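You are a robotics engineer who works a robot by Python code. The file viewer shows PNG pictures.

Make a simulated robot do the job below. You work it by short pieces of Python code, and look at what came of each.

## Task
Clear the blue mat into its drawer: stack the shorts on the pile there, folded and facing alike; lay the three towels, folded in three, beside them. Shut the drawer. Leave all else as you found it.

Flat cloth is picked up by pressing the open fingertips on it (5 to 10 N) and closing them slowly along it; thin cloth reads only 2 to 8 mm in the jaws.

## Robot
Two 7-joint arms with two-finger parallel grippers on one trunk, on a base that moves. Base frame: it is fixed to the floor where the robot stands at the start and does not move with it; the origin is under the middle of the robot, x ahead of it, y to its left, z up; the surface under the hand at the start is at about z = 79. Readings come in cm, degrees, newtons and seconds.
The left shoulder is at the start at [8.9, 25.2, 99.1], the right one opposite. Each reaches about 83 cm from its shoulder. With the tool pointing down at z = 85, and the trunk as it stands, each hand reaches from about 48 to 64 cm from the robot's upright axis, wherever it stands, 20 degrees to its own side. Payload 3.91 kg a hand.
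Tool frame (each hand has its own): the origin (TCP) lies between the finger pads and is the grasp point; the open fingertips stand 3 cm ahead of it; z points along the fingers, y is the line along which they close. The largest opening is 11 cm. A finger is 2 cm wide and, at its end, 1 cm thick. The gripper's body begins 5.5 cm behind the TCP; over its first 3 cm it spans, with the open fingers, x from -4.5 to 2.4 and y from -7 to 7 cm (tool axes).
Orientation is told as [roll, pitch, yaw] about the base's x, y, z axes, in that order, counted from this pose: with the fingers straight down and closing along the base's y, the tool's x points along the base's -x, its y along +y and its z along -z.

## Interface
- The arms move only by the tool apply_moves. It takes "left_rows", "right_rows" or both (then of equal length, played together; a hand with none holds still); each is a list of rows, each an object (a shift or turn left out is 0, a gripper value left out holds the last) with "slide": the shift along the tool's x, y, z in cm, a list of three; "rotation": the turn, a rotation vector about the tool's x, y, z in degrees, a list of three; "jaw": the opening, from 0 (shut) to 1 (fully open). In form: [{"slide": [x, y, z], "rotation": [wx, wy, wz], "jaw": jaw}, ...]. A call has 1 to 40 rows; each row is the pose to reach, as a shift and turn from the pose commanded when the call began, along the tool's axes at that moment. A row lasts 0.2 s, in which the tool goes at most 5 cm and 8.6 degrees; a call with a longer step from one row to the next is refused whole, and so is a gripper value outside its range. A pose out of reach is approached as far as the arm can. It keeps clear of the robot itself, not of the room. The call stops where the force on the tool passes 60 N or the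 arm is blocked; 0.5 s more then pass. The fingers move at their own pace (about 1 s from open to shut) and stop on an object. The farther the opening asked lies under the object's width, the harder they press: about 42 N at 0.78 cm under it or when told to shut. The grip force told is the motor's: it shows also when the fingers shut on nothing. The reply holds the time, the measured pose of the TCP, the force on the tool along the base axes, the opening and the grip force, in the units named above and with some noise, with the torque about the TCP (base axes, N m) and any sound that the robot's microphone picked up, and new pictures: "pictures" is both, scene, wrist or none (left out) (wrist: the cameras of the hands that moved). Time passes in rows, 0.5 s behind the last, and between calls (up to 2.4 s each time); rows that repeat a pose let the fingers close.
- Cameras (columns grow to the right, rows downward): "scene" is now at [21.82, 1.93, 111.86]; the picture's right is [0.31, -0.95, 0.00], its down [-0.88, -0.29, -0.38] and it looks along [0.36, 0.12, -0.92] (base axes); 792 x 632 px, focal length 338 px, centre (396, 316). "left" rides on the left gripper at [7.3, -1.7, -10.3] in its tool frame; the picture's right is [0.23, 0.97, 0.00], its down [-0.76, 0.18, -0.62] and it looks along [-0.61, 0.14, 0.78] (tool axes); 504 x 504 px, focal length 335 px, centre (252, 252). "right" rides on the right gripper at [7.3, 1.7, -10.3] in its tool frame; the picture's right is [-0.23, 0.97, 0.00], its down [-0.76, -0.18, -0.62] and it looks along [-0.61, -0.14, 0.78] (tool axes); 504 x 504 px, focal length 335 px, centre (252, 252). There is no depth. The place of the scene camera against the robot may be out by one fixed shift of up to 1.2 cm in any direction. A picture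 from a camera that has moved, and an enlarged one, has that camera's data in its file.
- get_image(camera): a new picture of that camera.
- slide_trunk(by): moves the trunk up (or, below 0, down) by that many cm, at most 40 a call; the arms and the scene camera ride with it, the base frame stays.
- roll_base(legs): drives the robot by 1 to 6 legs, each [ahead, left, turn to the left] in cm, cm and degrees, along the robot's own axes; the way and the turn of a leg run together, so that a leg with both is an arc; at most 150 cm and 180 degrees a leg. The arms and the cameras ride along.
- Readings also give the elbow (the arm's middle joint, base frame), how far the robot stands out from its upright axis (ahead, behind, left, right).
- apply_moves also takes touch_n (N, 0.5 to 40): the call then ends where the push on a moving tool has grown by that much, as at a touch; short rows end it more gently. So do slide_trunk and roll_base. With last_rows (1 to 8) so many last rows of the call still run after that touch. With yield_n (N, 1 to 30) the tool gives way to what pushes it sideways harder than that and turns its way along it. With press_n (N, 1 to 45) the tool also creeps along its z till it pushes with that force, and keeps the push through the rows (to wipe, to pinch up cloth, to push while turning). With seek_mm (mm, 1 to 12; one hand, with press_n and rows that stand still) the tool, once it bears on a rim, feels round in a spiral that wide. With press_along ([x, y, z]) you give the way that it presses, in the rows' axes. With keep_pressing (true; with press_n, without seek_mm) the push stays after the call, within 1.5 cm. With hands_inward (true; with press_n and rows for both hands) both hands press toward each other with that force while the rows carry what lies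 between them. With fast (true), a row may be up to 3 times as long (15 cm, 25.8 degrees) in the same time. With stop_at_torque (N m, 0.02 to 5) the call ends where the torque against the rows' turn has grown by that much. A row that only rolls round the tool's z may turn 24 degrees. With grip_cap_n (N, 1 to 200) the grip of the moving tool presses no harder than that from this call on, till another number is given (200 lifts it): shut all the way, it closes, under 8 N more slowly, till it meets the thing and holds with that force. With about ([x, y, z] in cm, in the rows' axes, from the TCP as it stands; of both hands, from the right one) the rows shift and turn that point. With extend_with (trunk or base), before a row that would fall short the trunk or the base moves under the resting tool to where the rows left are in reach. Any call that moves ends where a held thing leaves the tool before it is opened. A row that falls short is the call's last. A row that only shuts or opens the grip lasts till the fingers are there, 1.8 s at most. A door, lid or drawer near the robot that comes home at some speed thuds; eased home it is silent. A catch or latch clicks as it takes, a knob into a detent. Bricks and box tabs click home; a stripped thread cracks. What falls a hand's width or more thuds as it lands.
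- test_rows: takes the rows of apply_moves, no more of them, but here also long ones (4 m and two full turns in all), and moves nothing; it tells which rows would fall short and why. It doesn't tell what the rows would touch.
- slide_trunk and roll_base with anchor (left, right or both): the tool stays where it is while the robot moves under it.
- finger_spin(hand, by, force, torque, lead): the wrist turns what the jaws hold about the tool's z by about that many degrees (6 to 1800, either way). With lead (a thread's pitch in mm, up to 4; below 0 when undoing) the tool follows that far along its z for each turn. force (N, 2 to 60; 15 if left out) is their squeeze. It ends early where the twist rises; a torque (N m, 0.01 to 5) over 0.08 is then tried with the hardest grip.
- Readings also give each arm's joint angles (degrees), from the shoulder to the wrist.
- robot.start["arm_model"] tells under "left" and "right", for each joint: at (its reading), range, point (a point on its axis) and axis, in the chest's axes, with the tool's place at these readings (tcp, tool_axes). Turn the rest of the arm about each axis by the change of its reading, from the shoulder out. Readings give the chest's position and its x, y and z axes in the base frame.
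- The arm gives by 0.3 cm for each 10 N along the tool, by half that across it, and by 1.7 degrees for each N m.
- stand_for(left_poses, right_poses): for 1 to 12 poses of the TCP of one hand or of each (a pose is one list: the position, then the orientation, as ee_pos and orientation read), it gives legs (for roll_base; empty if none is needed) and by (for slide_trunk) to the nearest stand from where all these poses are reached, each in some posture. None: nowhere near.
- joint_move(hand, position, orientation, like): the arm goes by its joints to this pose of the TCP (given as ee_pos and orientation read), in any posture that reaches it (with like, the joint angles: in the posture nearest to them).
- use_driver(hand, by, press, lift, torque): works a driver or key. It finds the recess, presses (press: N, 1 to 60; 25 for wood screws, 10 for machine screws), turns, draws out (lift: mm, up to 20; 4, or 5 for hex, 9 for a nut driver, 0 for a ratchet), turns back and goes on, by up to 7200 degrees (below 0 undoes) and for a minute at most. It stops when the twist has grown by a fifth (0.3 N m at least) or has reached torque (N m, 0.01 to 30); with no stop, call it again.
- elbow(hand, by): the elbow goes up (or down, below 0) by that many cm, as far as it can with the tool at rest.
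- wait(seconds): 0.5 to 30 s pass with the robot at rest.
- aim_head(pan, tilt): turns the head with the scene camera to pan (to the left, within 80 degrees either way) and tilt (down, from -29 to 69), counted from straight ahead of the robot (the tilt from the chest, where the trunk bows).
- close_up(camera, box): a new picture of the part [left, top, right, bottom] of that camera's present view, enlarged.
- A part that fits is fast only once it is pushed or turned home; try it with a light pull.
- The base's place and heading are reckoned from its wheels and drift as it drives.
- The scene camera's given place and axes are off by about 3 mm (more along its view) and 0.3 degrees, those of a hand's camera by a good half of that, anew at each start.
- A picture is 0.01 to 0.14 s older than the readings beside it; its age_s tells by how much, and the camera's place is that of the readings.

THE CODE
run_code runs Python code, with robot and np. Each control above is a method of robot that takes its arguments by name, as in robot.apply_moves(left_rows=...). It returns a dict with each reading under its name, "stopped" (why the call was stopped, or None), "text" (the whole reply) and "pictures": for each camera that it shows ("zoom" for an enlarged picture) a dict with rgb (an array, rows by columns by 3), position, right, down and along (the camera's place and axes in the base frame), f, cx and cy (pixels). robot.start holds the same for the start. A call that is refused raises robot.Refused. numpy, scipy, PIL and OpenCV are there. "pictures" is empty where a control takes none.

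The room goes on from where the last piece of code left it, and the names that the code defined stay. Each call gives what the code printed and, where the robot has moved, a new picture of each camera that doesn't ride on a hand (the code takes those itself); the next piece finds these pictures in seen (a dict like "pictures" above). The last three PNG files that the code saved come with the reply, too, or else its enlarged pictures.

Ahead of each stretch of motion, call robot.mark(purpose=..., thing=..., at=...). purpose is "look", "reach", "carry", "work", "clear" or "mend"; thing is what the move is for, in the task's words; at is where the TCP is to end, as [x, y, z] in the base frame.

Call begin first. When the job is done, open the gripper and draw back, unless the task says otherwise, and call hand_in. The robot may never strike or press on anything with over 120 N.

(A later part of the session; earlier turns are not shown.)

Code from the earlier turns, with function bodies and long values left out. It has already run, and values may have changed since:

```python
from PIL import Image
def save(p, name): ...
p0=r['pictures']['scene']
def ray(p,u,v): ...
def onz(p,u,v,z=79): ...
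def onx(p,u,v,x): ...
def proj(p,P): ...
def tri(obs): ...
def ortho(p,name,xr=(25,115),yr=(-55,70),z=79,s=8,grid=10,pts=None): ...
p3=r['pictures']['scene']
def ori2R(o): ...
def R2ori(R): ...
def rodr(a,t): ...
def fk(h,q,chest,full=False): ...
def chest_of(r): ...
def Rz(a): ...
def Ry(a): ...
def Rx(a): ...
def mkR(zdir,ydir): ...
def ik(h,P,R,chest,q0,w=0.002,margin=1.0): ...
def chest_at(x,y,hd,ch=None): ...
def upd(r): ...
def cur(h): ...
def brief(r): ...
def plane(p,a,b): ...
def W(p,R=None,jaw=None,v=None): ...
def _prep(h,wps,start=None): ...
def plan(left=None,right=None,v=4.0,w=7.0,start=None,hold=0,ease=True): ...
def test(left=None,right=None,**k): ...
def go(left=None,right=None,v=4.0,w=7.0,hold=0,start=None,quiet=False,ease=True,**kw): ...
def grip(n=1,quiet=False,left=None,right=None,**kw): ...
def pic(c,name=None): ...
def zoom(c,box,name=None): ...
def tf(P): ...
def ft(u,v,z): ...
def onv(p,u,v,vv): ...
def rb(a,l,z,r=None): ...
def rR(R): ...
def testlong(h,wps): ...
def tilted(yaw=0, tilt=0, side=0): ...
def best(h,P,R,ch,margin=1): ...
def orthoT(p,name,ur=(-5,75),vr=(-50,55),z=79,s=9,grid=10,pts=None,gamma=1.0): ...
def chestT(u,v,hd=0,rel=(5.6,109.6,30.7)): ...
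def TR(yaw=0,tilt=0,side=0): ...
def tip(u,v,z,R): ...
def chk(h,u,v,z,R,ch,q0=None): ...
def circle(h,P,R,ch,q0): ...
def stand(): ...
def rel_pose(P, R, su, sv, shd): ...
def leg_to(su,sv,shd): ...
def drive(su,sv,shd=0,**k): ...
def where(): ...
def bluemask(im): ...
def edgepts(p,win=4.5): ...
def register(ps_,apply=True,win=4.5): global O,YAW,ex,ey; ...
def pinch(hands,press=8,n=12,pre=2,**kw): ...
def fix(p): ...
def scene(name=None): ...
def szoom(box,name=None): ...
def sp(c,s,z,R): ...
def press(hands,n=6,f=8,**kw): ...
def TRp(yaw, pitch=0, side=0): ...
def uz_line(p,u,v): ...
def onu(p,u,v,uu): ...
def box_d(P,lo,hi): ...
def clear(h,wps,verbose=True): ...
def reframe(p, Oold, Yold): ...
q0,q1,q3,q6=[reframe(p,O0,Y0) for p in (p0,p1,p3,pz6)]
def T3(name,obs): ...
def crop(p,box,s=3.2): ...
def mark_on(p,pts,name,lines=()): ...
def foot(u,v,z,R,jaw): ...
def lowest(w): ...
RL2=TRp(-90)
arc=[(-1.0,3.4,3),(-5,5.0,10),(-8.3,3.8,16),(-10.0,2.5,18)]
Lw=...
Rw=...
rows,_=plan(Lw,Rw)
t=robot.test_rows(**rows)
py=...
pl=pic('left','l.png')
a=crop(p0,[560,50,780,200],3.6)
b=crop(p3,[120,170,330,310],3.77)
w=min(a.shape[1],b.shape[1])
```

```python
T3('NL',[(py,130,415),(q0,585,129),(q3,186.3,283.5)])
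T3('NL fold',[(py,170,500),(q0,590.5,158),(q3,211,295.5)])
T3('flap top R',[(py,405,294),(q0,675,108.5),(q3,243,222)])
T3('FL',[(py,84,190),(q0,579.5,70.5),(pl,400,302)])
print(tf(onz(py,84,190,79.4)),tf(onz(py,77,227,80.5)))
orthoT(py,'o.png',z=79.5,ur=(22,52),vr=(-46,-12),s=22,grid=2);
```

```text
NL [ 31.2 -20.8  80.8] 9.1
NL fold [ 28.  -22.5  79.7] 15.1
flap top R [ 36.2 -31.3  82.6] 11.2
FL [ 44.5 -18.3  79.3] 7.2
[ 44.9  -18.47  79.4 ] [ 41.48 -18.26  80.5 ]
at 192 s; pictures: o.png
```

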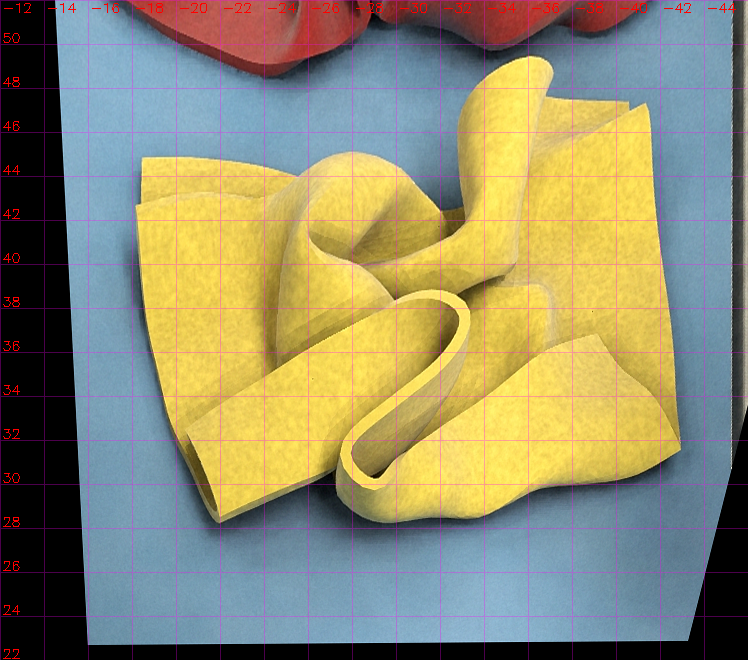

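```python
RLs=TRp(20,0,0);RRy=TRp(179,10,0)
robot.mark(purpose='work', thing='yellow towel', at=list(tip(23.5,-25,79.6,RLs)))
Lw=[W(tip(35,-18,86,TRp(5,0)),TRp(5,0),0.0),W(tip(34.8,-20.7,79.7,RLs),RLs,0.0,v=2)]
Rw=[W(tip(38,-40,92,TRp(160,10,5)),TRp(160,10,5),0.37),W(tip(42,-38,91,RRy),RRy,0.37)]
clear('right',Rw)
rows,_=plan(Lw,Rw);t=robot.test_rows(**rows);print(len(rows['left_rows']),t['text'])
if 'every row' in t['text']:
    r=go(Lw,Rw,quiet=True);where()
    pl=pic('left','l0.png')
    r=go([W(tip(28,-23.2,79.6,RLs),RLs),W(tip(23.8,-24.8,79.8,RLs),RLs),W(tip(23,-25.2,84.5,RLs),RLs,0.2)],v=1.3);where()
    pl=pic('left','l.png');pr=pic('right','r.png')
```

```text
right shelf clearance [10.  9.  8.  6.  5.  4.  3.  2.  1.  1. -0. -1. -1. -1. -1. -0. -0.] lowest elbow 107
20 every row is in reach
left tip [ 34.77 -20.76  79.61] elbow [ 16.   4. 103.]
right tip [ 41.96 -37.91  91.08] elbow [ 14. -57. 108.]
t 199.5 stopped: None | base [10.25, -4.63, -3.3] trunk [-35.1, 16.4] chest [15.81, -4.92, 109.67]
  left [57.07, -13.01, 87.67] [-0.1, 0.1, 16.5] F [-0.9, -0.7, 0.4] w 2.18 gf 0.0 q [114.1, 3.9, -85.4, 87.3, 83.3, -93.6, 102.7] elb [52.08, 17.49, 105.01]
  right [74.56, -26.91, 94.04] [0.2, 10.2, 175.3] F [0.3, 0.5, -0.1] w 4.1 gf 0.0 q [119.7, 26.7, -80.7, 71.5, 78.9, -91.1, -134.9] elb [46.29, -44.3, 108.61]
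  >> left joints allow a turn about the tool's z of: [270.0, -70.0]
left tip [ 23.07 -25.18  84.67] elbow [ 16.   5. 105.]
right tip [ 41.96 -37.93  91.09] elbow [ 14. -57. 109.]
at 199 s; pictures: scene, l0.png, l.png, r.png
```

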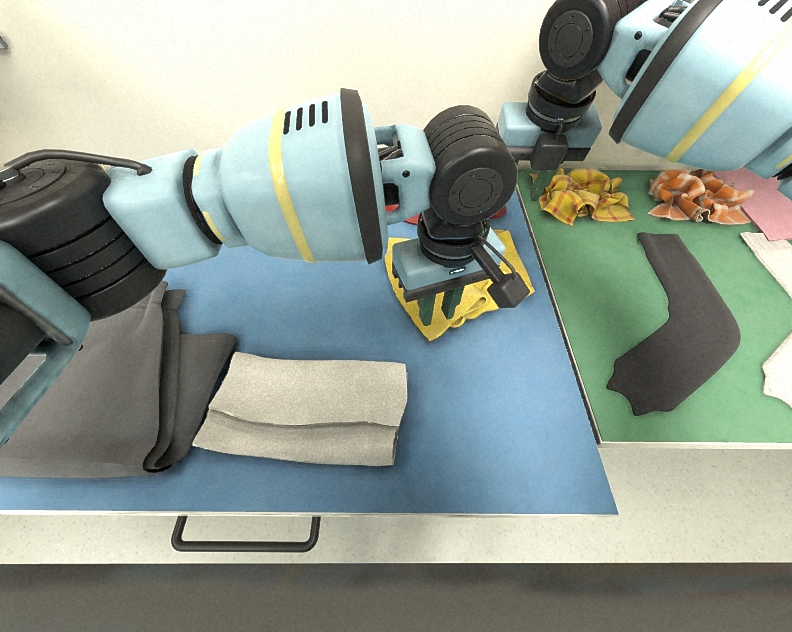

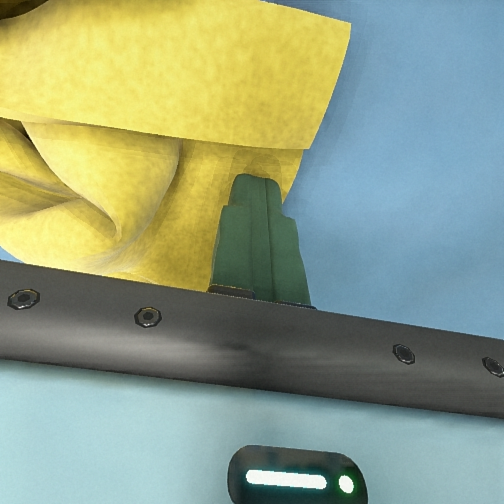

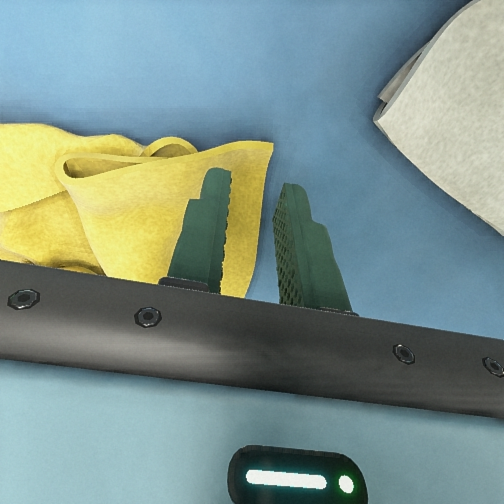

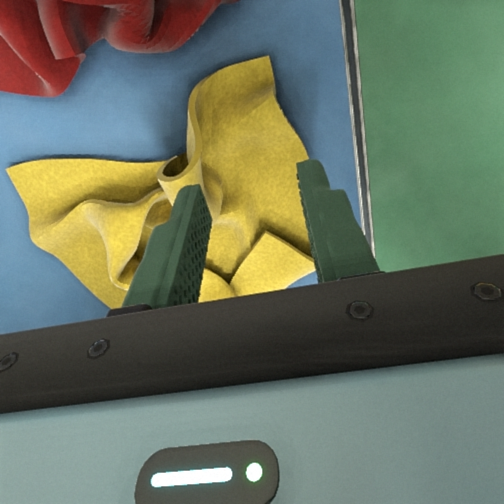

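```python
ps=scene()
T3('NL',[(pl,273,143),(ps,430,341)]);print(tf(onz(pl,273,143,79.3)),tf(onz(pl,250,290,79.3)),tf(onz(pl,215,146,79.5)))
T3('FL',[(pr,6,168),(ps,389,238)]);print(tf(onz(pr,6,168,79.5)),tf(onz(pr,28,225,79.6)),tf(onz(pr,70,158,79.6)))
a=orthoT(pl,None,ur=(18,50),vr=(-36,-12),z=79.3,s=20,grid=2);b=orthoT(pr,None,ur=(18,50),vr=(-36,-12),z=79.6,s=20,grid=2)
Image.fromarray(np.hstack([a,b])).save('h.png')
```

```text
NL [ 21.5 -24.9  81. ] 0.4
[ 21.98 -24.52  79.3 ] [ 32.43 -19.26  79.3 ] [ 23.86 -27.19  79.5 ]
FL [ 44.9 -18.4  79.8] 2.9
[ 44.94 -17.94  79.5 ] [ 40.11 -17.    79.6 ] [ 44.46 -23.48  79.6 ]
at 199 s; pictures: h.png
```

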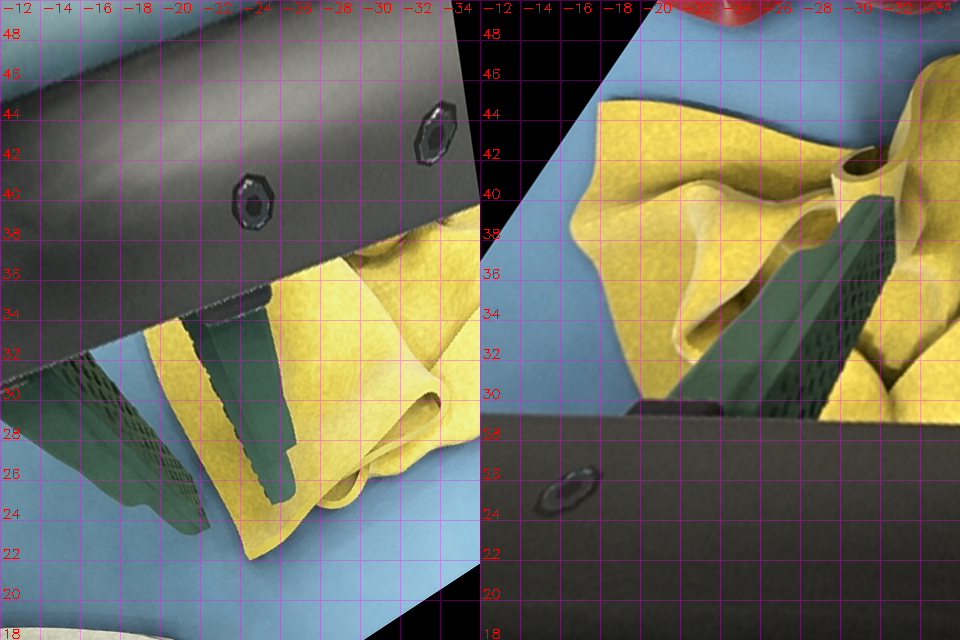

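```python
RLy=TRp(27,0,0);RRy=TRp(179,8,0)
robot.mark(purpose='reach', thing='yellow towel', at=list(tip(24.8,-25.4,79.2,RLy)))
Lw=[W(tip(24.3,-25.3,84,RLy),RLy,0.33),W(tip(24.8,-25.4,80.2,RLy),RLy,0.33,v=2)]
Rw=[W(tip(43,-22,85,RRy),RRy,0.34),W(tip(43.4,-20.5,80.6,RRy),RRy,0.34,v=2)]
ds=clear('right',Rw)
rows,_=plan(Lw,Rw);t=robot.test_rows(**rows);print(len(rows['left_rows']),t['text'])
```

```text
right shelf clearance [ 1.  5.  7. 10. 11. 13. 14. 15.] lowest elbow 104
8 left hand would fall short: row 6, 7 (row 6: the arm would meet the other arm; short by 1.1 cm and 0.0 degrees; another posture of the arm reaches the last pose; with extend_with the robot looks for a place from which the rows are in reach)
right hand would fall short: row 5, 6 (row 5: the arm would meet the other arm; short by 1.1 cm and 0.0 degrees; the last pose is in reach with the trunk moved by -5.0 cm; with extend_with the robot looks for a place from which the rows are in reach)
at 199 s; pictures: scene
```

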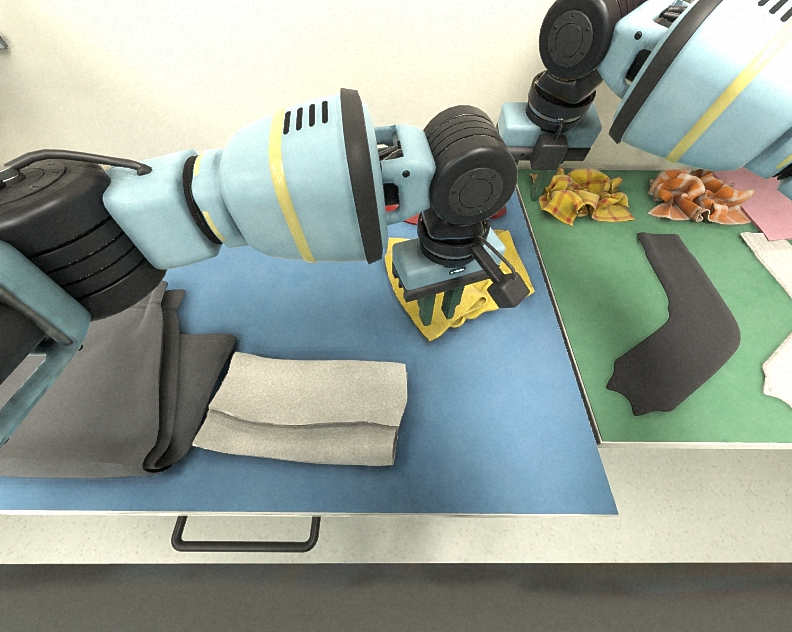

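```python
for tl_,pr_ in ((15,5),(25,5),(25,0),(32,0)):
    RLy=TR(27,tl_,0);RRy=TRp(179,pr_,0)
    Lw=[W(tip(24.0,-25.5,84,RLy),RLy,0.33),W(tip(24.7,-25.45,80.3,RLy),RLy,0.33,v=2)]
    Rw=[W(tip(43,-22,85,RRy),RRy,0.34),W(tip(43.4,-20.5,80.6,RRy),RRy,0.34,v=2)]
    rows,_=plan(Lw+[W(tip(25,-25.3,79,RLy),RLy)],Rw+[W(tip(43.4,-20.5,79.4,RRy),RRy)]);t=robot.test_rows(**rows);print(tl_,pr_,t['text'][:150])
    if 'every row' in t['text']: break
if 'every row' in t['text']:
    r=go(Lw,Rw);where()
    pl=pic('left','l.png');pr=pic('right','r.png')
```

```text
15 5 every row is in reach
t 201.5 stopped: None | base [10.25, -4.63, -3.3] trunk [-35.1, 16.4] chest [15.81, -4.91, 109.65]
  left [57.74, -13.67, 84.01] [0.2, -14.6, 23.0] F [-0.8, -1.1, 0.6] w 3.6 gf 0.0 q [114.7, -0.1, -94.0, 88.9, 70.9, -92.5, 115.9] elb [51.93, 15.11, 104.9]
  right [77.17, -10.06, 85.63] [-0.2, 5.0, 175.3] F [0.2, 0.5, -0.3] w 3.7 gf 0.1 q [114.1, -5.9, -81.2, 34.1, 75.4, -85.8, -139.0] elb [49.0, -25.69, 105.3]
  >> right hand out of reach, approached as far as the arm can: row 7 (row 7: the arm would meet the other arm; short by 1.2 cm and 0.0 degrees)
  >> left joints allow a turn about the tool's z of: [290.0, -70.0]
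  >> right joints allow a turn about the tool's z of: [80.0, -30.0]
left tip [ 24.46 -25.44  81.11] elbow [ 16.   3. 105.]
right tip [ 43.21 -20.92  82.64] elbow [ 16. -38. 105.]
at 202 s; pictures: scene, l.png, r.png
```

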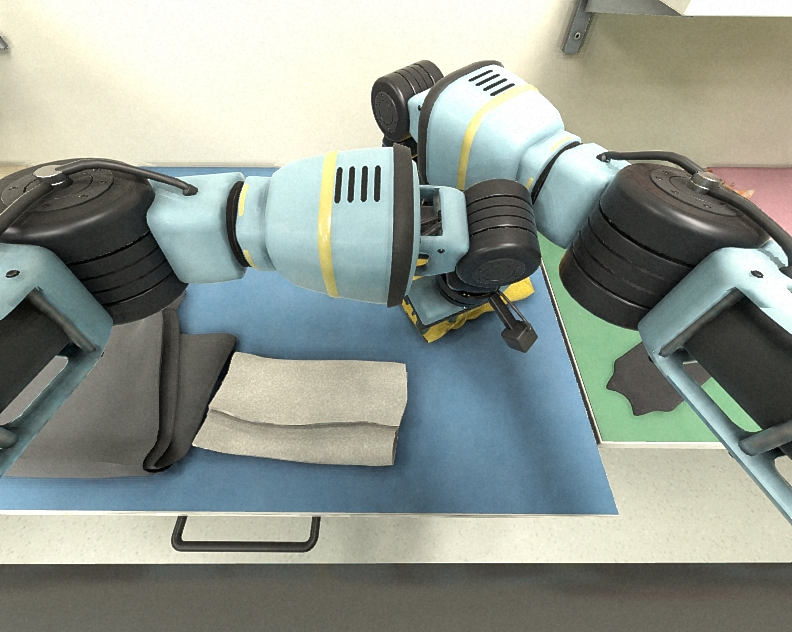

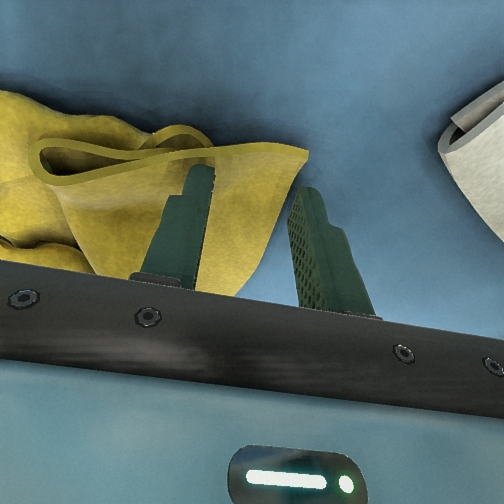

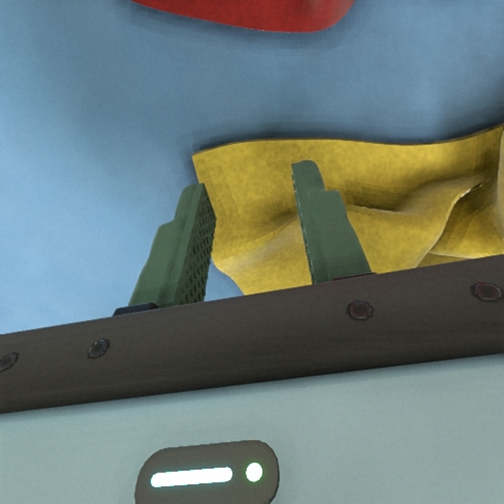

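```python
plB=pl;prB=pr
ps=scene()
T3('NL',[(pl,308,152),(ps,429,343)])
for zz in (79.3,80,80.7): print(zz,tf(onz(pl,308,152,zz)),tf(onz(pl,278,220,zz)),tf(onz(pl,245,285,zz)),'loop',tf(onz(pl,205,143,zz)))
print('FL',tf(onz(pr,192,156,79.7)),tf(onz(pr,214,258,79.7)))
zoom('left',[100,90,360,300],'z.png');
mark_on(pl,[],'l.png',foot(24.9,-25.6,79.2,RLy,0.33));mark_on(pr,[],'r.png',foot(43.4,-20.6,79.7,RRy,0.34));
```

```text
NL [ 21.6 -24.8  80.1] 1.3
79.3 [ 21.96 -24.4   79.3 ] [ 26.16 -22.32  79.3 ] [ 32.89 -19.34  79.3 ] loop [ 24.67 -28.16  79.3 ]
80 [ 21.63 -24.8   80.  ] [ 25.6  -22.84  80.  ] [ 31.96 -20.01  80.  ] loop [ 24.19 -28.35  80.  ]
80.7 [ 21.3 -25.2  80.7] [ 25.04 -23.35  80.7 ] [ 31.03 -20.69  80.7 ] loop [ 23.71 -28.54  80.7 ]
FL [ 44.81 -18.08  79.7 ] [ 38.52 -17.25  79.7 ]
at 202 s; pictures: z.png, l.png, r.png
```

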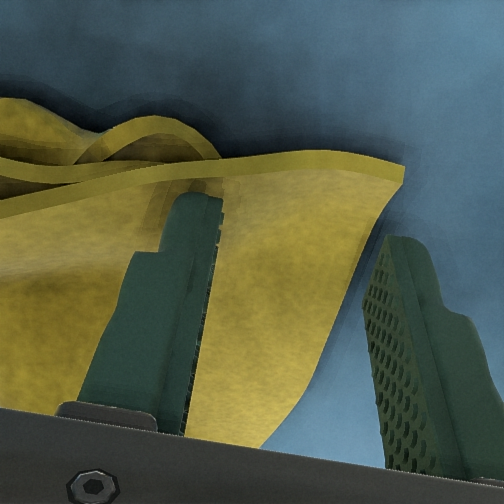

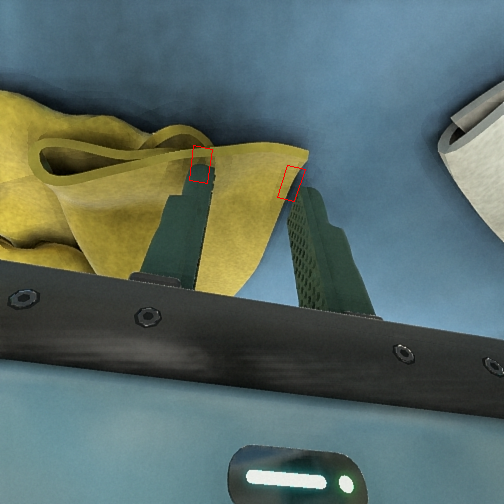

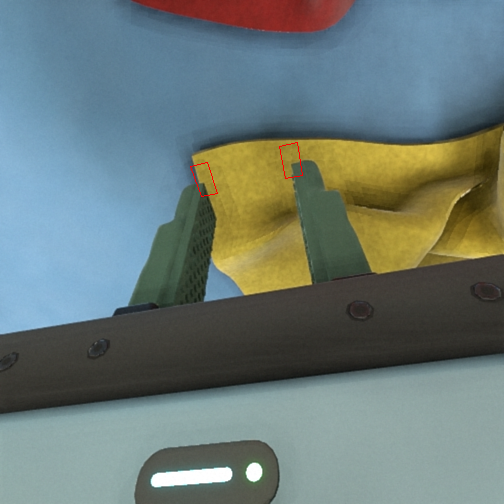

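```python
RLy=TR(27,30,0);RRy=TRp(179,6,0)
Lw=[W(tip(25.6,-25.2,81.4,RLy),RLy,0.33,v=1),W(tip(25.7,-25.15,80.1,RLy),RLy,0.33,v=1)]
Rw=[W(tip(43.3,-20.7,82.4,RRy),RRy,0.34,v=1),W(tip(43.3,-20.6,80.5,RRy),RRy,0.34,v=1)]
rows,_=plan(Lw+[W(tip(26.3,-24.9,79,RLy),RLy)],Rw+[W(tip(43.4,-20.5,79.4,RRy),RRy)],w=4);t=robot.test_rows(**rows);print(t['text'][:250],lowest(Lw[-1]))
if 'every row' in t['text']:
    r=go(Lw,Rw,w=4)
    if 'out of reach' not in r['text']:
        r=pinch(['left','right'],press=8,n=4,pre=6)
    pl=pic('left','l.png');pr=pic('right','r.png')
```

```text
left hand would fall short: row 4, 5, 6 (row 4: the arm would meet the other arm; short by 0.1 cm and 4.0 degrees; another posture of the arm reaches the last pose; with extend_with the robot looks for a place from which the rows are in reach) [ 14.4 -35.4  86. ]
at 202 s; pictures: scene
```

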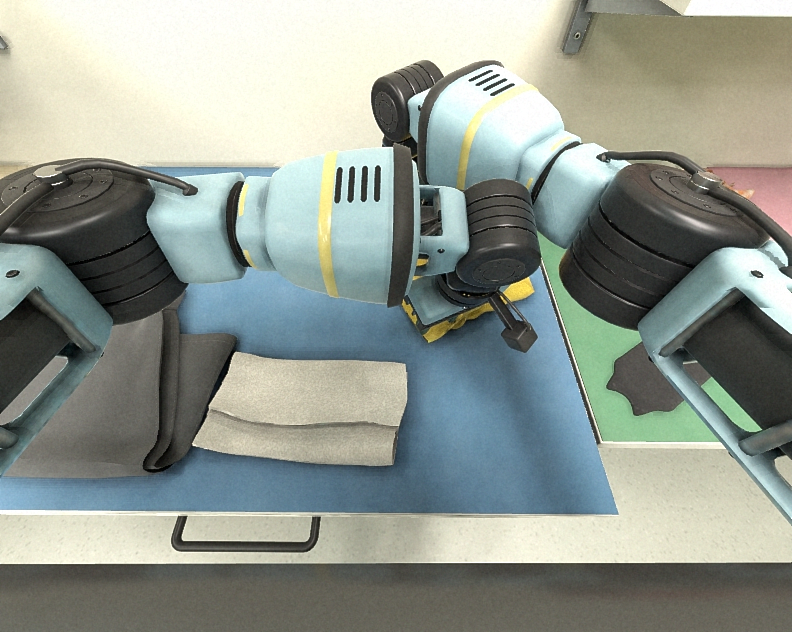

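```python
ok=None
for tl_,sd_,pr_ in ((10,-9,6),(15,-10,6),(5,-10,6),(10,-10,14),(0,-10,10),(15,-12,15),(10,-14,8)):
    RLy=TR(27,tl_,sd_);RRy=TRp(179,pr_,0)
    Lw=[W(tip(25.9,-24.9,81.3,RLy),RLy,0.33,v=1),W(tip(26.0,-24.9,80.1,RLy),RLy,0.33,v=1)]
    Rw=[W(tip(43.3,-20.7,82.4,RRy),RRy,0.34,v=1),W(tip(43.3,-20.6,80.5,RRy),RRy,0.34,v=1)]
    rows,_=plan(Lw+[W(tip(26.3,-24.9,79,RLy),RLy)],Rw+[W(tip(43.4,-20.5,79.4,RRy),RRy)],w=4);t=robot.test_rows(**rows);print(tl_,sd_,pr_,t['text'][:130])
    if 'every row' in t['text']: ok=(tl_,sd_,pr_);break
if ok:
    r=go(Lw,Rw,w=4)
    if 'out of reach' not in r['text']:
        r=pinch(['left','right'],press=8,n=4,pre=6)
    pl=pic('left','l.png');pr=pic('right','r.png')
```

```text
10 -9 6 every row is in reach
t 203.1 stopped: None | base [10.25, -4.63, -3.3] trunk [-35.1, 16.4] chest [15.82, -4.93, 109.65]
  left [59.43, -12.74, 83.03] [-9.3, -10.2, 25.0] F [-1.0, -1.5, 0.9] w 3.6 gf 0.1 q [111.2, 7.1, -91.4, 93.0, 67.3, -83.9, 114.8] elb [52.02, 19.3, 103.02]
  right [77.25, -9.68, 83.54] [-0.2, 6.0, 175.7] F [0.2, 0.3, 0.1] w 3.7 gf 0.1 q [112.1, -6.5, -81.7, 33.7, 73.8, -83.3, -139.1] elb [48.79, -25.39, 104.2]
  >> left joints allow a turn about the tool's z of: [210.0, -90.0]
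  >> right joints allow a turn about the tool's z of: [310.0, -30.0]
t 206.5 stopped: None | base [10.25, -4.63, -3.3] trunk [-35.1, 16.4] chest [15.73, -4.91, 109.66]
  left [59.59, -12.9, 82.23] [-9.6, -10.3, 24.9] F [-0.2, -1.4, 8.5] w 0.31 gf 36.8 q [110.3, 6.9, -91.7, 92.2, 66.3, -82.9, 114.2] elb [51.88, 19.18, 102.48]
  right [77.35, -9.68, 82.76] [-0.4, 6.2, 175.3] F [-0.1, -0.5, 8.3] w 0.86 gf 40.4 q [111.4, -7.3, -81.5, 31.8, 73.3, -82.3, -139.7] elb [48.7, -25.0, 103.8]
  >> left joints allow a turn about the tool's z of: [210.0, -90.0]
  >> right joints allow a turn about the tool's z of: [310.0, -30.0]
left tip [ 26.29 -25.09  79.32] elbow [ 16.   7. 102.]
right tip [ 43.42 -20.52  79.78] elbow [ 16. -38. 104.]
at 207 s; pictures: scene, l.png, r.png
```

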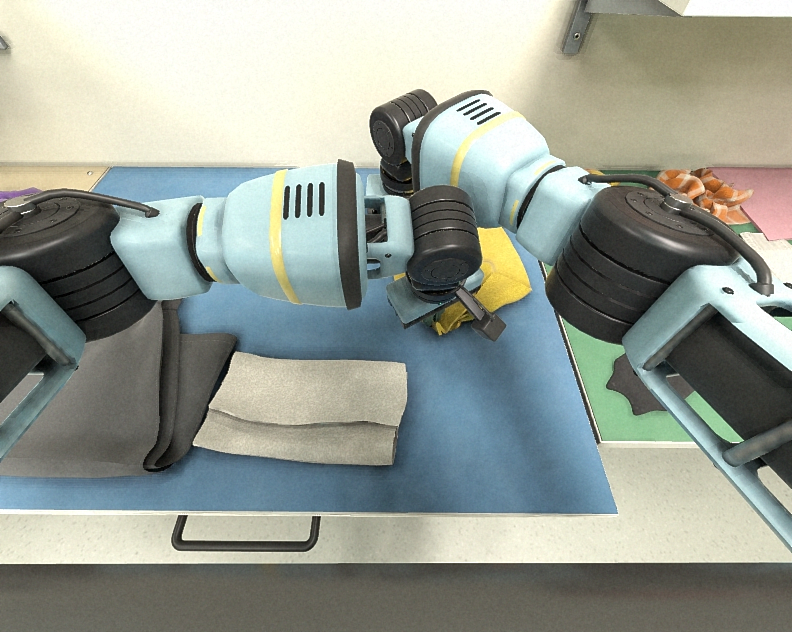

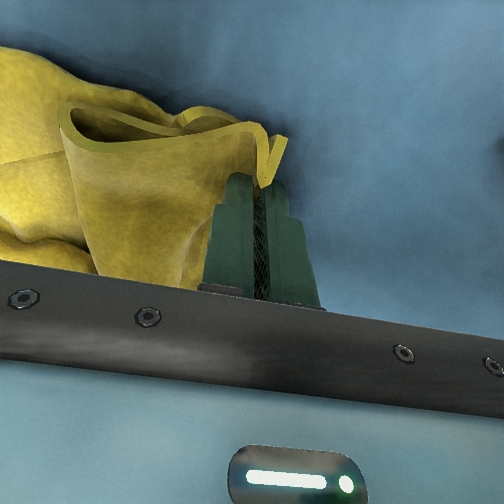

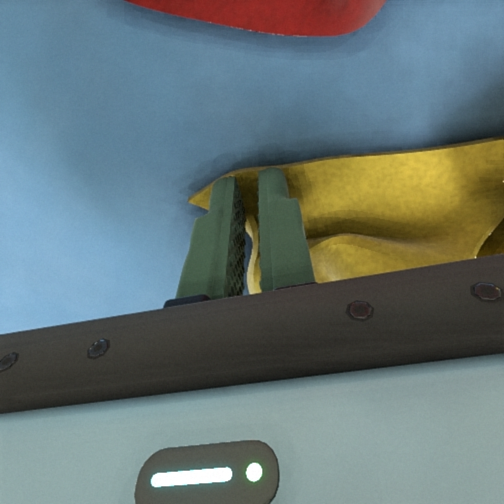

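```python
zoom('right',[160,130,340,310],'z.png');
```

```text
at 207 s; pictures: z.png
```

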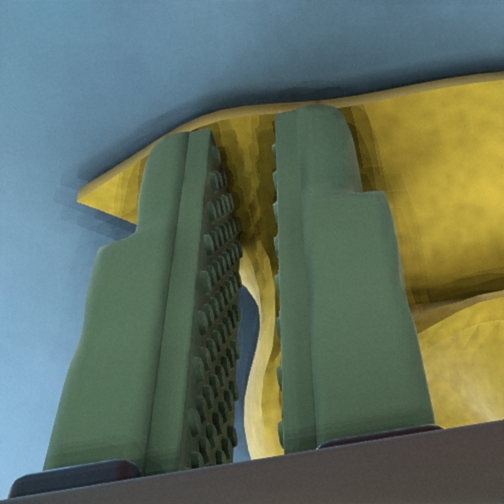

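```python
robot.mark(purpose='work', thing='yellow towel', at=list(tip(25,-24,115,TRp(-90,30))))
RL1=TR(15,8,-12);RR1=TRp(172,6,0)
r=go([W(tip(26.5,-23.5,83.5,RL1),RL1)],[W(tip(43,-21.5,83.8,RR1),RR1)],v=1.0,w=4);where()
pl=pic('left','l.png');pr=pic('right','r.png')
```

```text
t 208.2 stopped: None | base [10.25, -4.63, -3.3] trunk [-35.1, 16.4] chest [15.83, -4.91, 109.64]
  left [60.15, -10.95, 86.05] [-11.9, -7.5, 13.1] F [-0.5, -1.2, 0.6] w 0.31 gf 35.8 q [112.3, 13.1, -87.1, 96.4, 72.6, -81.4, 99.3] elb [51.99, 22.81, 103.9]
  right [76.95, -10.65, 86.4] [-0.9, 5.8, 168.5] F [0.5, 0.3, -0.4] w 0.84 gf 38.8 q [113.8, -3.1, -79.6, 39.7, 73.4, -87.1, -129.9] elb [49.11, -27.39, 105.19]
  >> left joints allow a turn about the tool's z of: [220.0, -80.0]
  >> right joints allow a turn about the tool's z of: [300.0, -40.0]
left tip [ 26.56 -23.4   83.14] elbow [ 16.  10. 104.]
right tip [ 43.07 -21.53  83.42] elbow [ 16. -40. 105.]
at 208 s; pictures: scene, l.png, r.png
```

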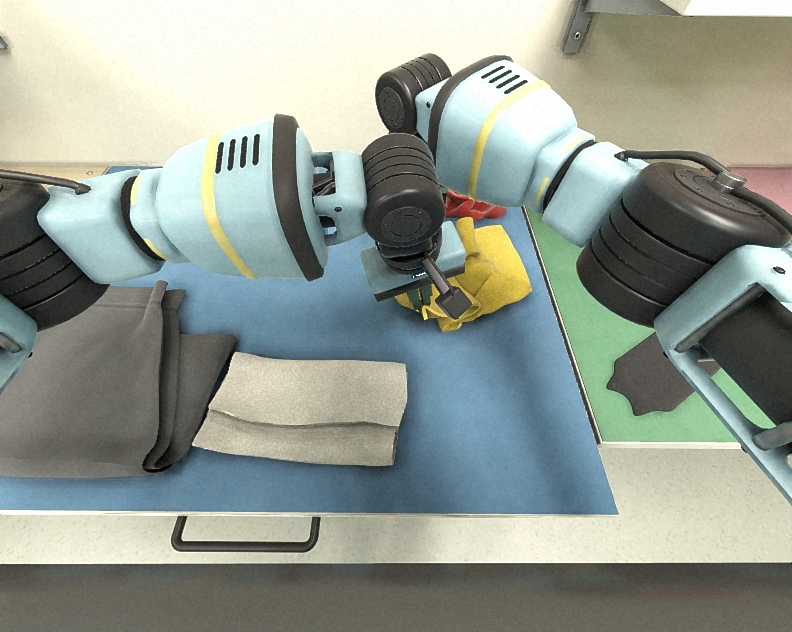

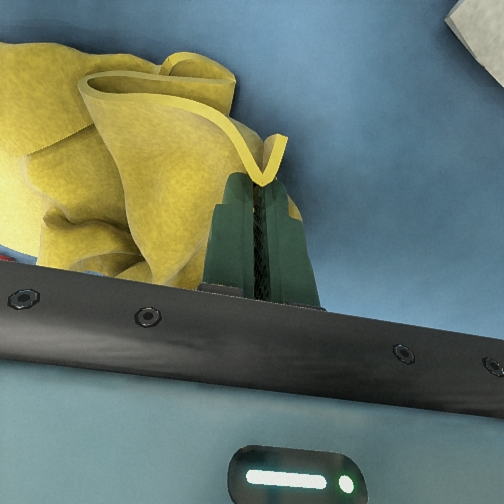

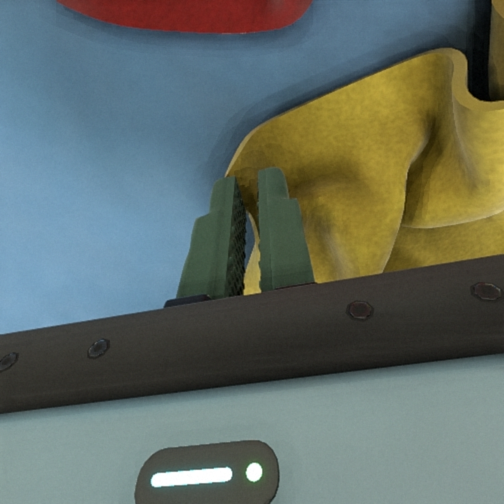

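```python
RLa=TRp(-40,12,-10);RRa=TRp(130,15,5)
RLb=TRp(-90,30,-8);RRb=TRp(90,30,10)
Lw=[W(tip(22,-22,99,RLa),RLa),W(tip(24,-24.5,116,RLb),RLb)]
Rw=[W(tip(32,-35,99,RRa),RRa),W(tip(24,-42.5,116,RRb),RRb)]
ds=clear('right',Rw)
rows,_=plan(Lw,Rw,v=2.2,w=5);t=robot.test_rows(**rows);print(len(rows['left_rows']),t['text'])
if 'every row' in t['text'] and ds.min()>3:
    r=go(Lw,Rw,v=2.2,w=5);where()
    r=upd(robot.aim_head(pan=-18,tilt=44));ps=scene()
    pl=pic('left','l.png');pr=pic('right','r.png')
```

```text
right shelf clearance [11.  8.  7.  6.  6.  4.  2.  3.  6.  7.  8. 10. 11. 12.] lowest elbow 105
23 left hand would fall short: row 21, 22, 23 (row 21: the arm would meet the robot's body; short by 0.8 cm and 2.0 degrees; the last pose is in reach with the trunk moved by 5.0 cm; with extend_with the robot looks for a place from which the rows are in reach)
at 208 s; pictures: scene
```

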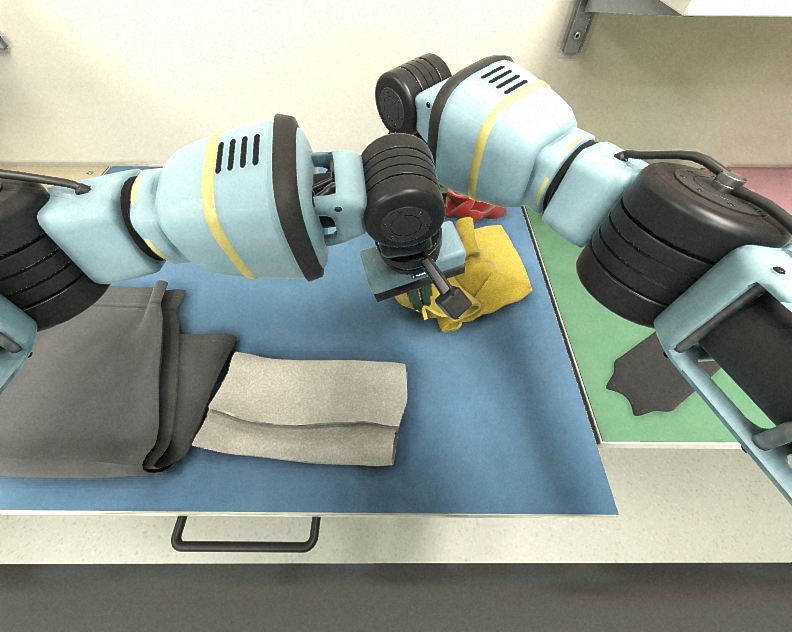

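```python
RLa=TRp(-45,10,-10);RRa=TRp(125,18,3)
RLb=TRp(-90,15,-10);RRb=TRp(90,20,10)
Lw=[W(tip(21,-19,98,RLa),RLa),W(tip(25,-24,115.5,RLb),RLb)]
Rw=[W(tip(30,-33,98,RRa),RRa),W(tip(25,-42,115.5,RRb),RRb)]
ds=clear('right',Rw)
rows,_=plan(Lw,Rw,v=2.2,w=5);t=robot.test_rows(**rows);print(len(rows['left_rows']),t['text'])
if 'every row' in t['text'] and ds.min()>3:
    r=go(Lw,Rw,v=2.2,w=5);where()
    r=upd(robot.aim_head(pan=-18,tilt=44));ps=scene()
    pl=pic('left','l.png');pr=pic('right','r.png')
```

```text
right shelf clearance [11. 10.  9.  9.  9.  9.  7.  6.  6.  8.  8.  8.  9.  9.] lowest elbow 105
23 every row is in reach
t 213.3 stopped: None | base [10.25, -4.63, -3.3] trunk [-35.1, 16.4] chest [15.83, -4.89, 109.63]
  left [58.32, -11.47, 118.32] [14.9, -10.0, -93.7] F [4.2, 2.2, 0.0] w 0.31 gf 36.1 q [144.3, 6.7, -70.4, 81.1, 97.8, -102.0, -10.0] elb [49.2, 19.4, 122.89]
  right [56.8, -30.15, 118.37] [-20.0, -9.8, 86.3] F [-0.5, 0.2, -0.6] w 0.29 gf 16.0 q [143.1, 48.6, -68.4, 105.0, 102.6, -104.0, -26.7] elb [36.51, -54.51, 118.78]
  >> left joints allow a turn about the tool's z of: [160.0, -180.0]
  >> right joints allow a turn about the tool's z of: [200.0, -140.0]
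left tip [ 25.   -24.06 115.46] elbow [ 13.   7. 123.]
right tip [ 24.94 -41.81 115.59] elbow [  5. -68. 119.]
at 215 s; pictures: scene, l.png, r.png
```

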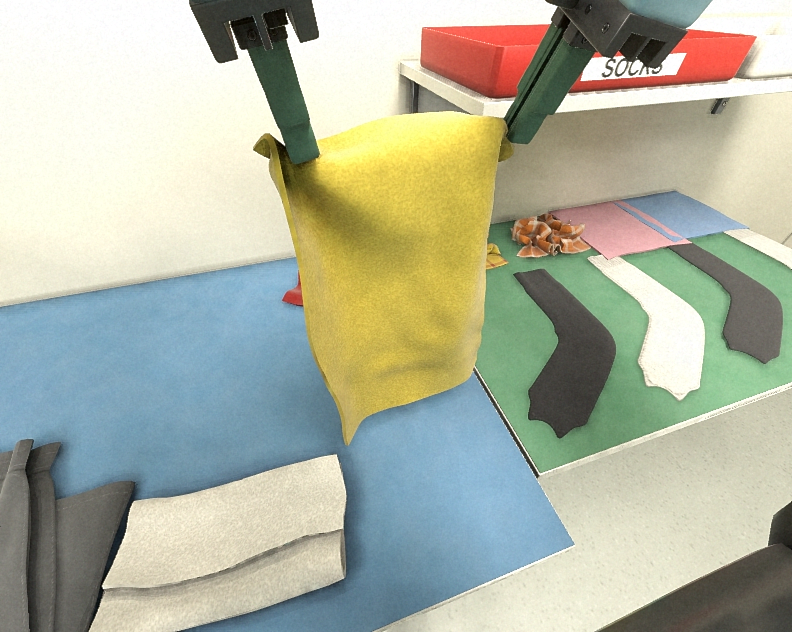

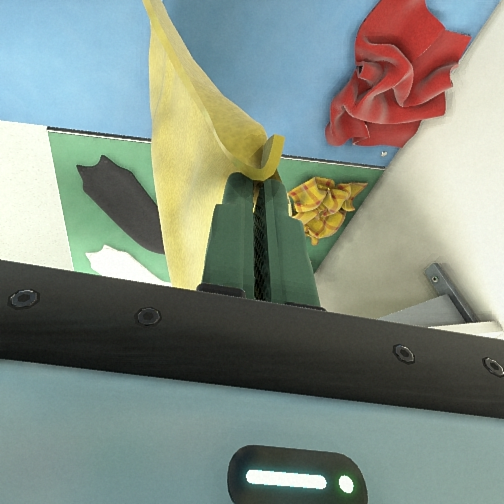

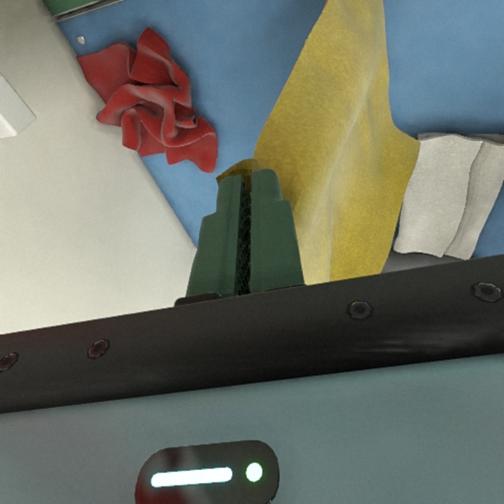

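```python
pz=szoom([220,90,560,460],'z.png');pz2=szoom([440,85,560,185],'z2.png');pz3=szoom([240,100,360,200],'z3.png')
T3('BL',[(ps,348,446),(pr,420,140)]) 
for uu in (20,23,25,27): print(uu,[tf(onu(ps,*q,uu)).round(1) for q in ((348,446),(470,378),(365,416))])
```

```text
BL [ 17.  -23.1  83.8] 0.9
20 [array([ 20. , -23. ,  77.9]), array([ 20. , -40.8,  86.9]), array([ 20. , -25.9,  84.7])]
23 [array([ 23. , -23. ,  71.7]), array([ 23. , -43.2,  81.9]), array([ 23. , -26.3,  79.4])]
25 [array([ 25. , -23. ,  67.6]), array([ 25. , -44.7,  78.6]), array([ 25. , -26.6,  75.9])]
27 [array([ 27. , -23. ,  63.5]), array([ 27. , -46.3,  75.2]), array([ 27. , -26.9,  72.4])]
at 218 s; pictures: z.png, z2.png, z3.png
```

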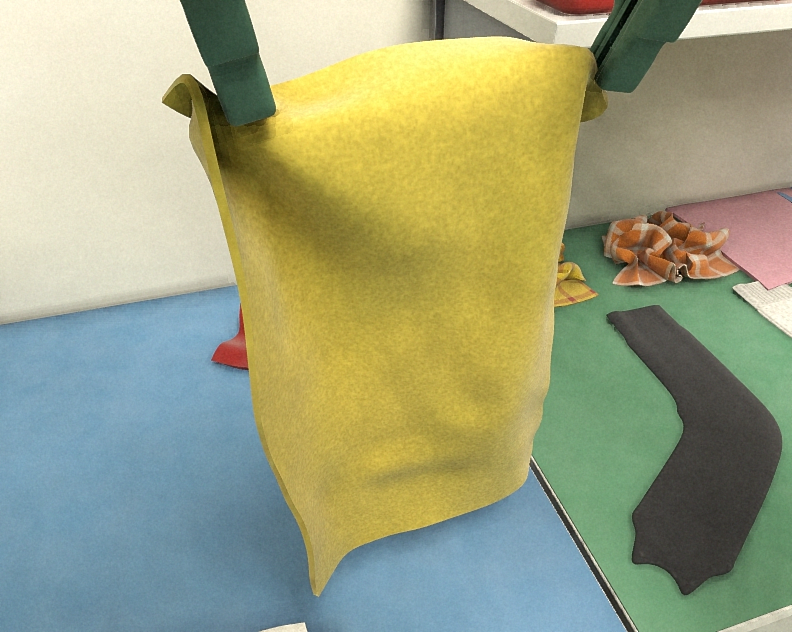

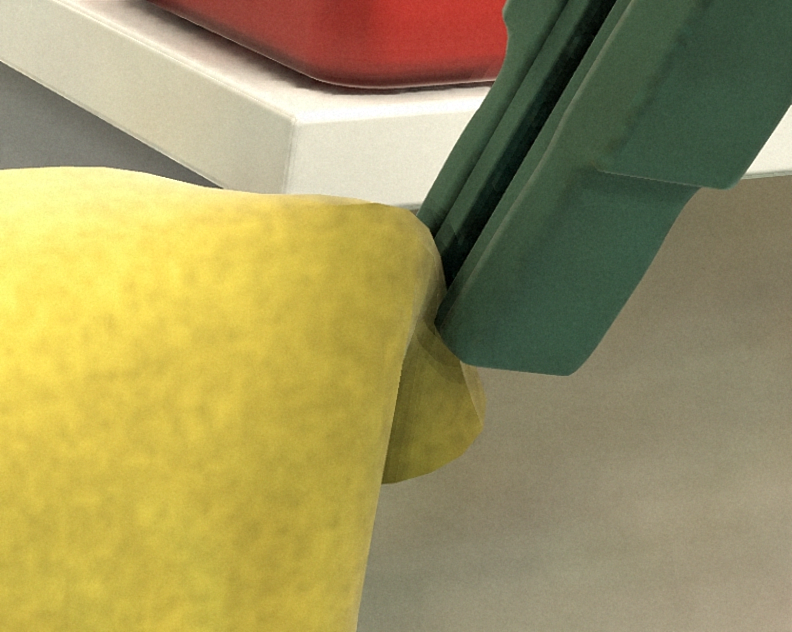

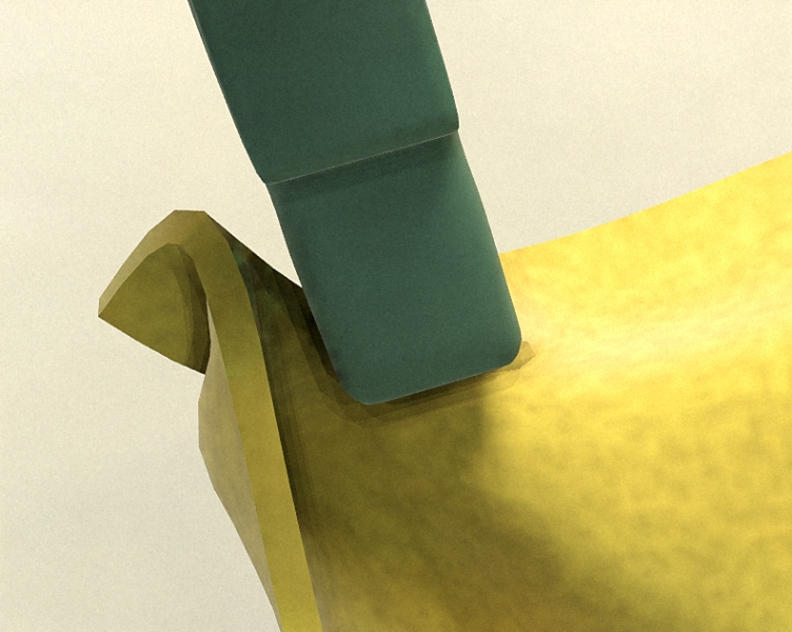

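```python
vl,vr=-26.3,-44.3
pathL=[(33,114,25),(30,109.3,22),(18.5,99,8),(5.5,88.5,-10)]
pathR=[(33,114,30,10),(30,109.3,25,10),(18.5,99,8,12),(5.5,88.5,-15,15)]
Lw=[W(tip(u,vl,z,TRp(-90,pt,-8)),TRp(-90,pt,-8)) for u,z,pt in pathL]
Rw=[W(tip(u,vr,z,TRp(90,pt,sd)),TRp(90,pt,sd)) for u,z,pt,sd in pathR]
ds=clear('right',Rw)
rows,_=plan(Lw,Rw,v=1.6,w=5);t=robot.test_rows(**rows);print(len(rows['left_rows']),t['text'])
if 'every row' in t['text'] and ds.min()>2.5:
    r=go(Lw,Rw,v=1.6,w=5);where()
    r=upd(robot.aim_head(pan=-18,tilt=57));ps=scene()
    pl=pic('left','l.png');pr=pic('right','r.png')
    orthoT(ps,'o.png',z=79.4,ur=(-5,40),vr=(-58,-8),s=14,grid=5)
```

```text
right shelf clearance [ 6.  3.  3.  4.  6.  8. 10. 13. 15. 17. 18. 19. 20.] lowest elbow 108
29 every row is in reach
t 224.6 stopped: None | base [10.25, -4.63, -3.3] trunk [-35.1, 16.4] chest [15.79, -4.91, 109.69]
  left [40.07, -12.52, 91.36] [-9.9, -7.9, -93.7] F [3.8, 2.0, 0.2] w 0.29 gf 35.8 q [116.2, 6.9, -84.1, 116.2, 95.2, -86.2, 18.2] elb [52.31, 19.19, 106.41]
  right [39.01, -31.67, 91.36] [14.8, -15.0, 86.2] F [-0.1, 0.6, -0.9] w 0.29 gf 15.3 q [112.2, 74.2, -79.8, 138.7, 109.8, -86.2, -27.5] elb [25.99, -62.0, 107.49]
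  >> left joints allow a turn about the tool's z of: [190.0, -180.0]
  >> right joints allow a turn about the tool's z of: [200.0, -140.0]
left tip [  5.57 -26.19  88.43] elbow [ 16.   7. 106.]
right tip [  5.5  -44.21  88.56] elbow [ -5. -76. 107.]
at 226 s; pictures: scene, l.png, r.png, o.png
```

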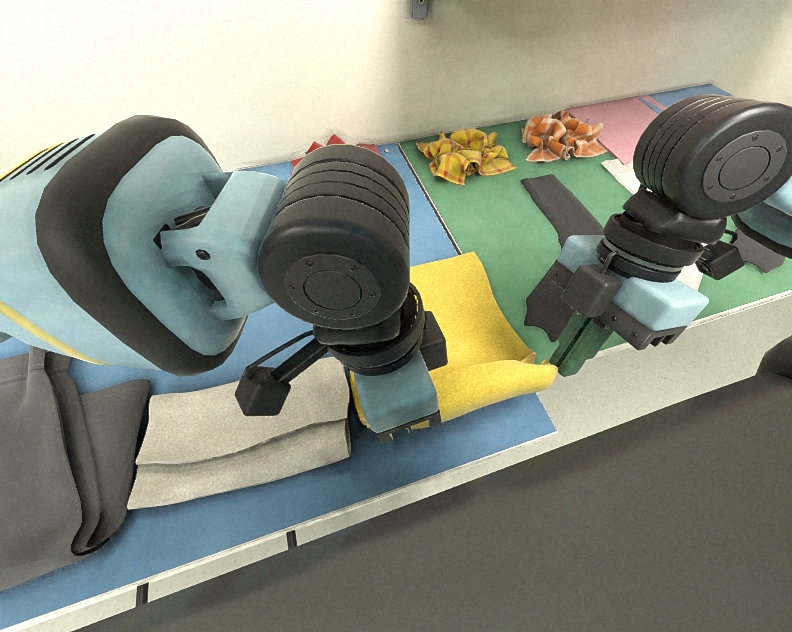

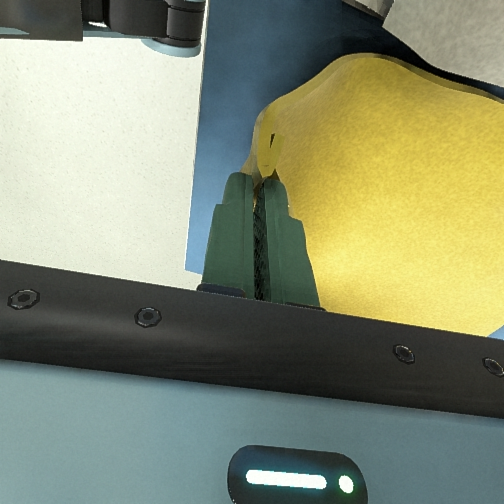

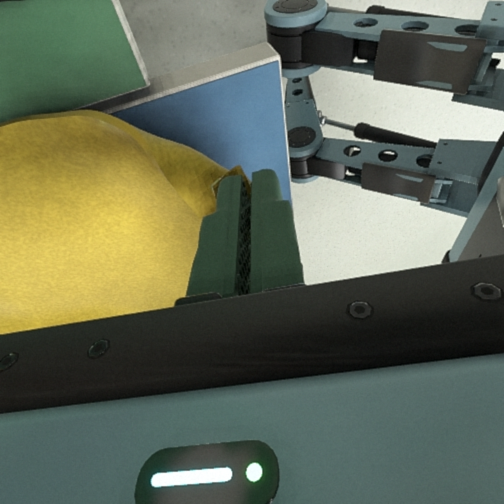

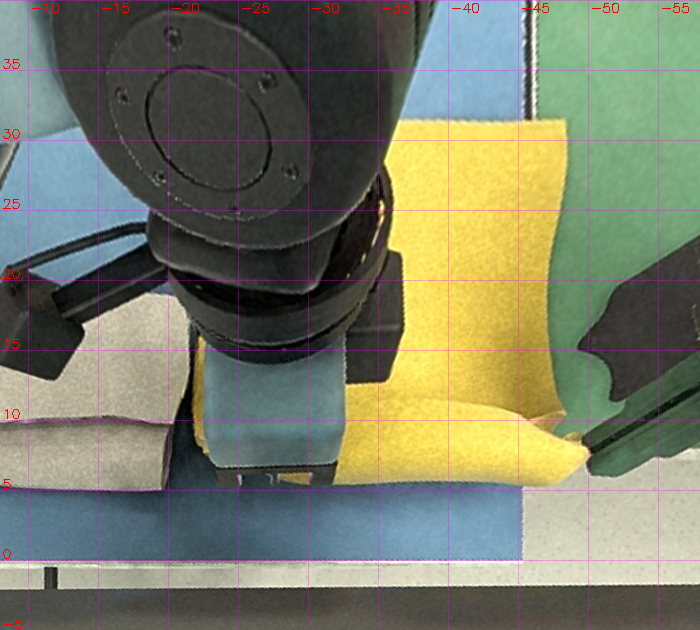

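```python
RLf=TRp(-90,-35,-8);RRf=TRp(90,-35,12)
Lw=[W(tip(10.5,-26.0,86,TRp(-90,-25,-8)),TRp(-90,-25,-8)),W(tip(15.0,-26.0,81.2,RLf),RLf)]
Rw=[W(tip(12,-44.5,86.5,TRp(90,-25,13)),TRp(90,-25,13)),W(tip(17.5,-44.7,81.7,RRf),RRf)]
print([lowest(w) for w in Lw+Rw]);ds=clear('right',Rw)
rows,_=plan(Lw,Rw,v=1.2,w=6);t=robot.test_rows(**rows);print(len(rows['left_rows']),t['text'])
if 'every row' in t['text'] and ds.min()>2.5:
    r=go(Lw,Rw,v=1.2,w=6);where()
    ps=scene();pz=szoom([300,230,620,480],'z.png')
    pl=pic('left','l.png');pr=pic('right','r.png')
```

```text
[array([ 20.4, -23. ,  90.4]), array([ 25.6, -23.2,  83.8]), array([ 21.9, -47.9,  90.6]), array([ 28.1, -47.7,  84.1])]
right shelf clearance [17. 12.  9.  9.  9.] lowest elbow 103
14 every row is in reach
t 228.9 stopped: None | base [10.25, -4.63, -3.3] trunk [-35.1, 16.4] chest [15.79, -4.92, 109.67]
  left [50.66, -13.17, 83.63] [-34.7, -8.1, -93.9] F [3.6, 0.4, 0.6] w 0.29 gf 35.4 q [104.8, 3.5, -84.6, 76.3, 108.9, -94.4, -19.5] elb [51.1, 17.3, 99.79]
  right [51.83, -32.78, 84.02] [35.1, -12.2, 86.1] F [0.2, 2.1, -0.3] w 0.29 gf 15.6 q [106.9, 49.5, -86.6, 94.5, 113.3, -100.8, -46.9] elb [37.79, -54.89, 103.07]
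  >> left joints allow a turn about the tool's z of: [150.0, -220.0]
  >> right joints allow a turn about the tool's z of: [240.0, -130.0]
left tip [ 14.98 -26.09  81.19] elbow [ 15.   5. 100.]
right tip [ 17.41 -44.72  81.62] elbow [  7. -68. 103.]
at 229 s; pictures: scene, z.png, l.png, r.png
```

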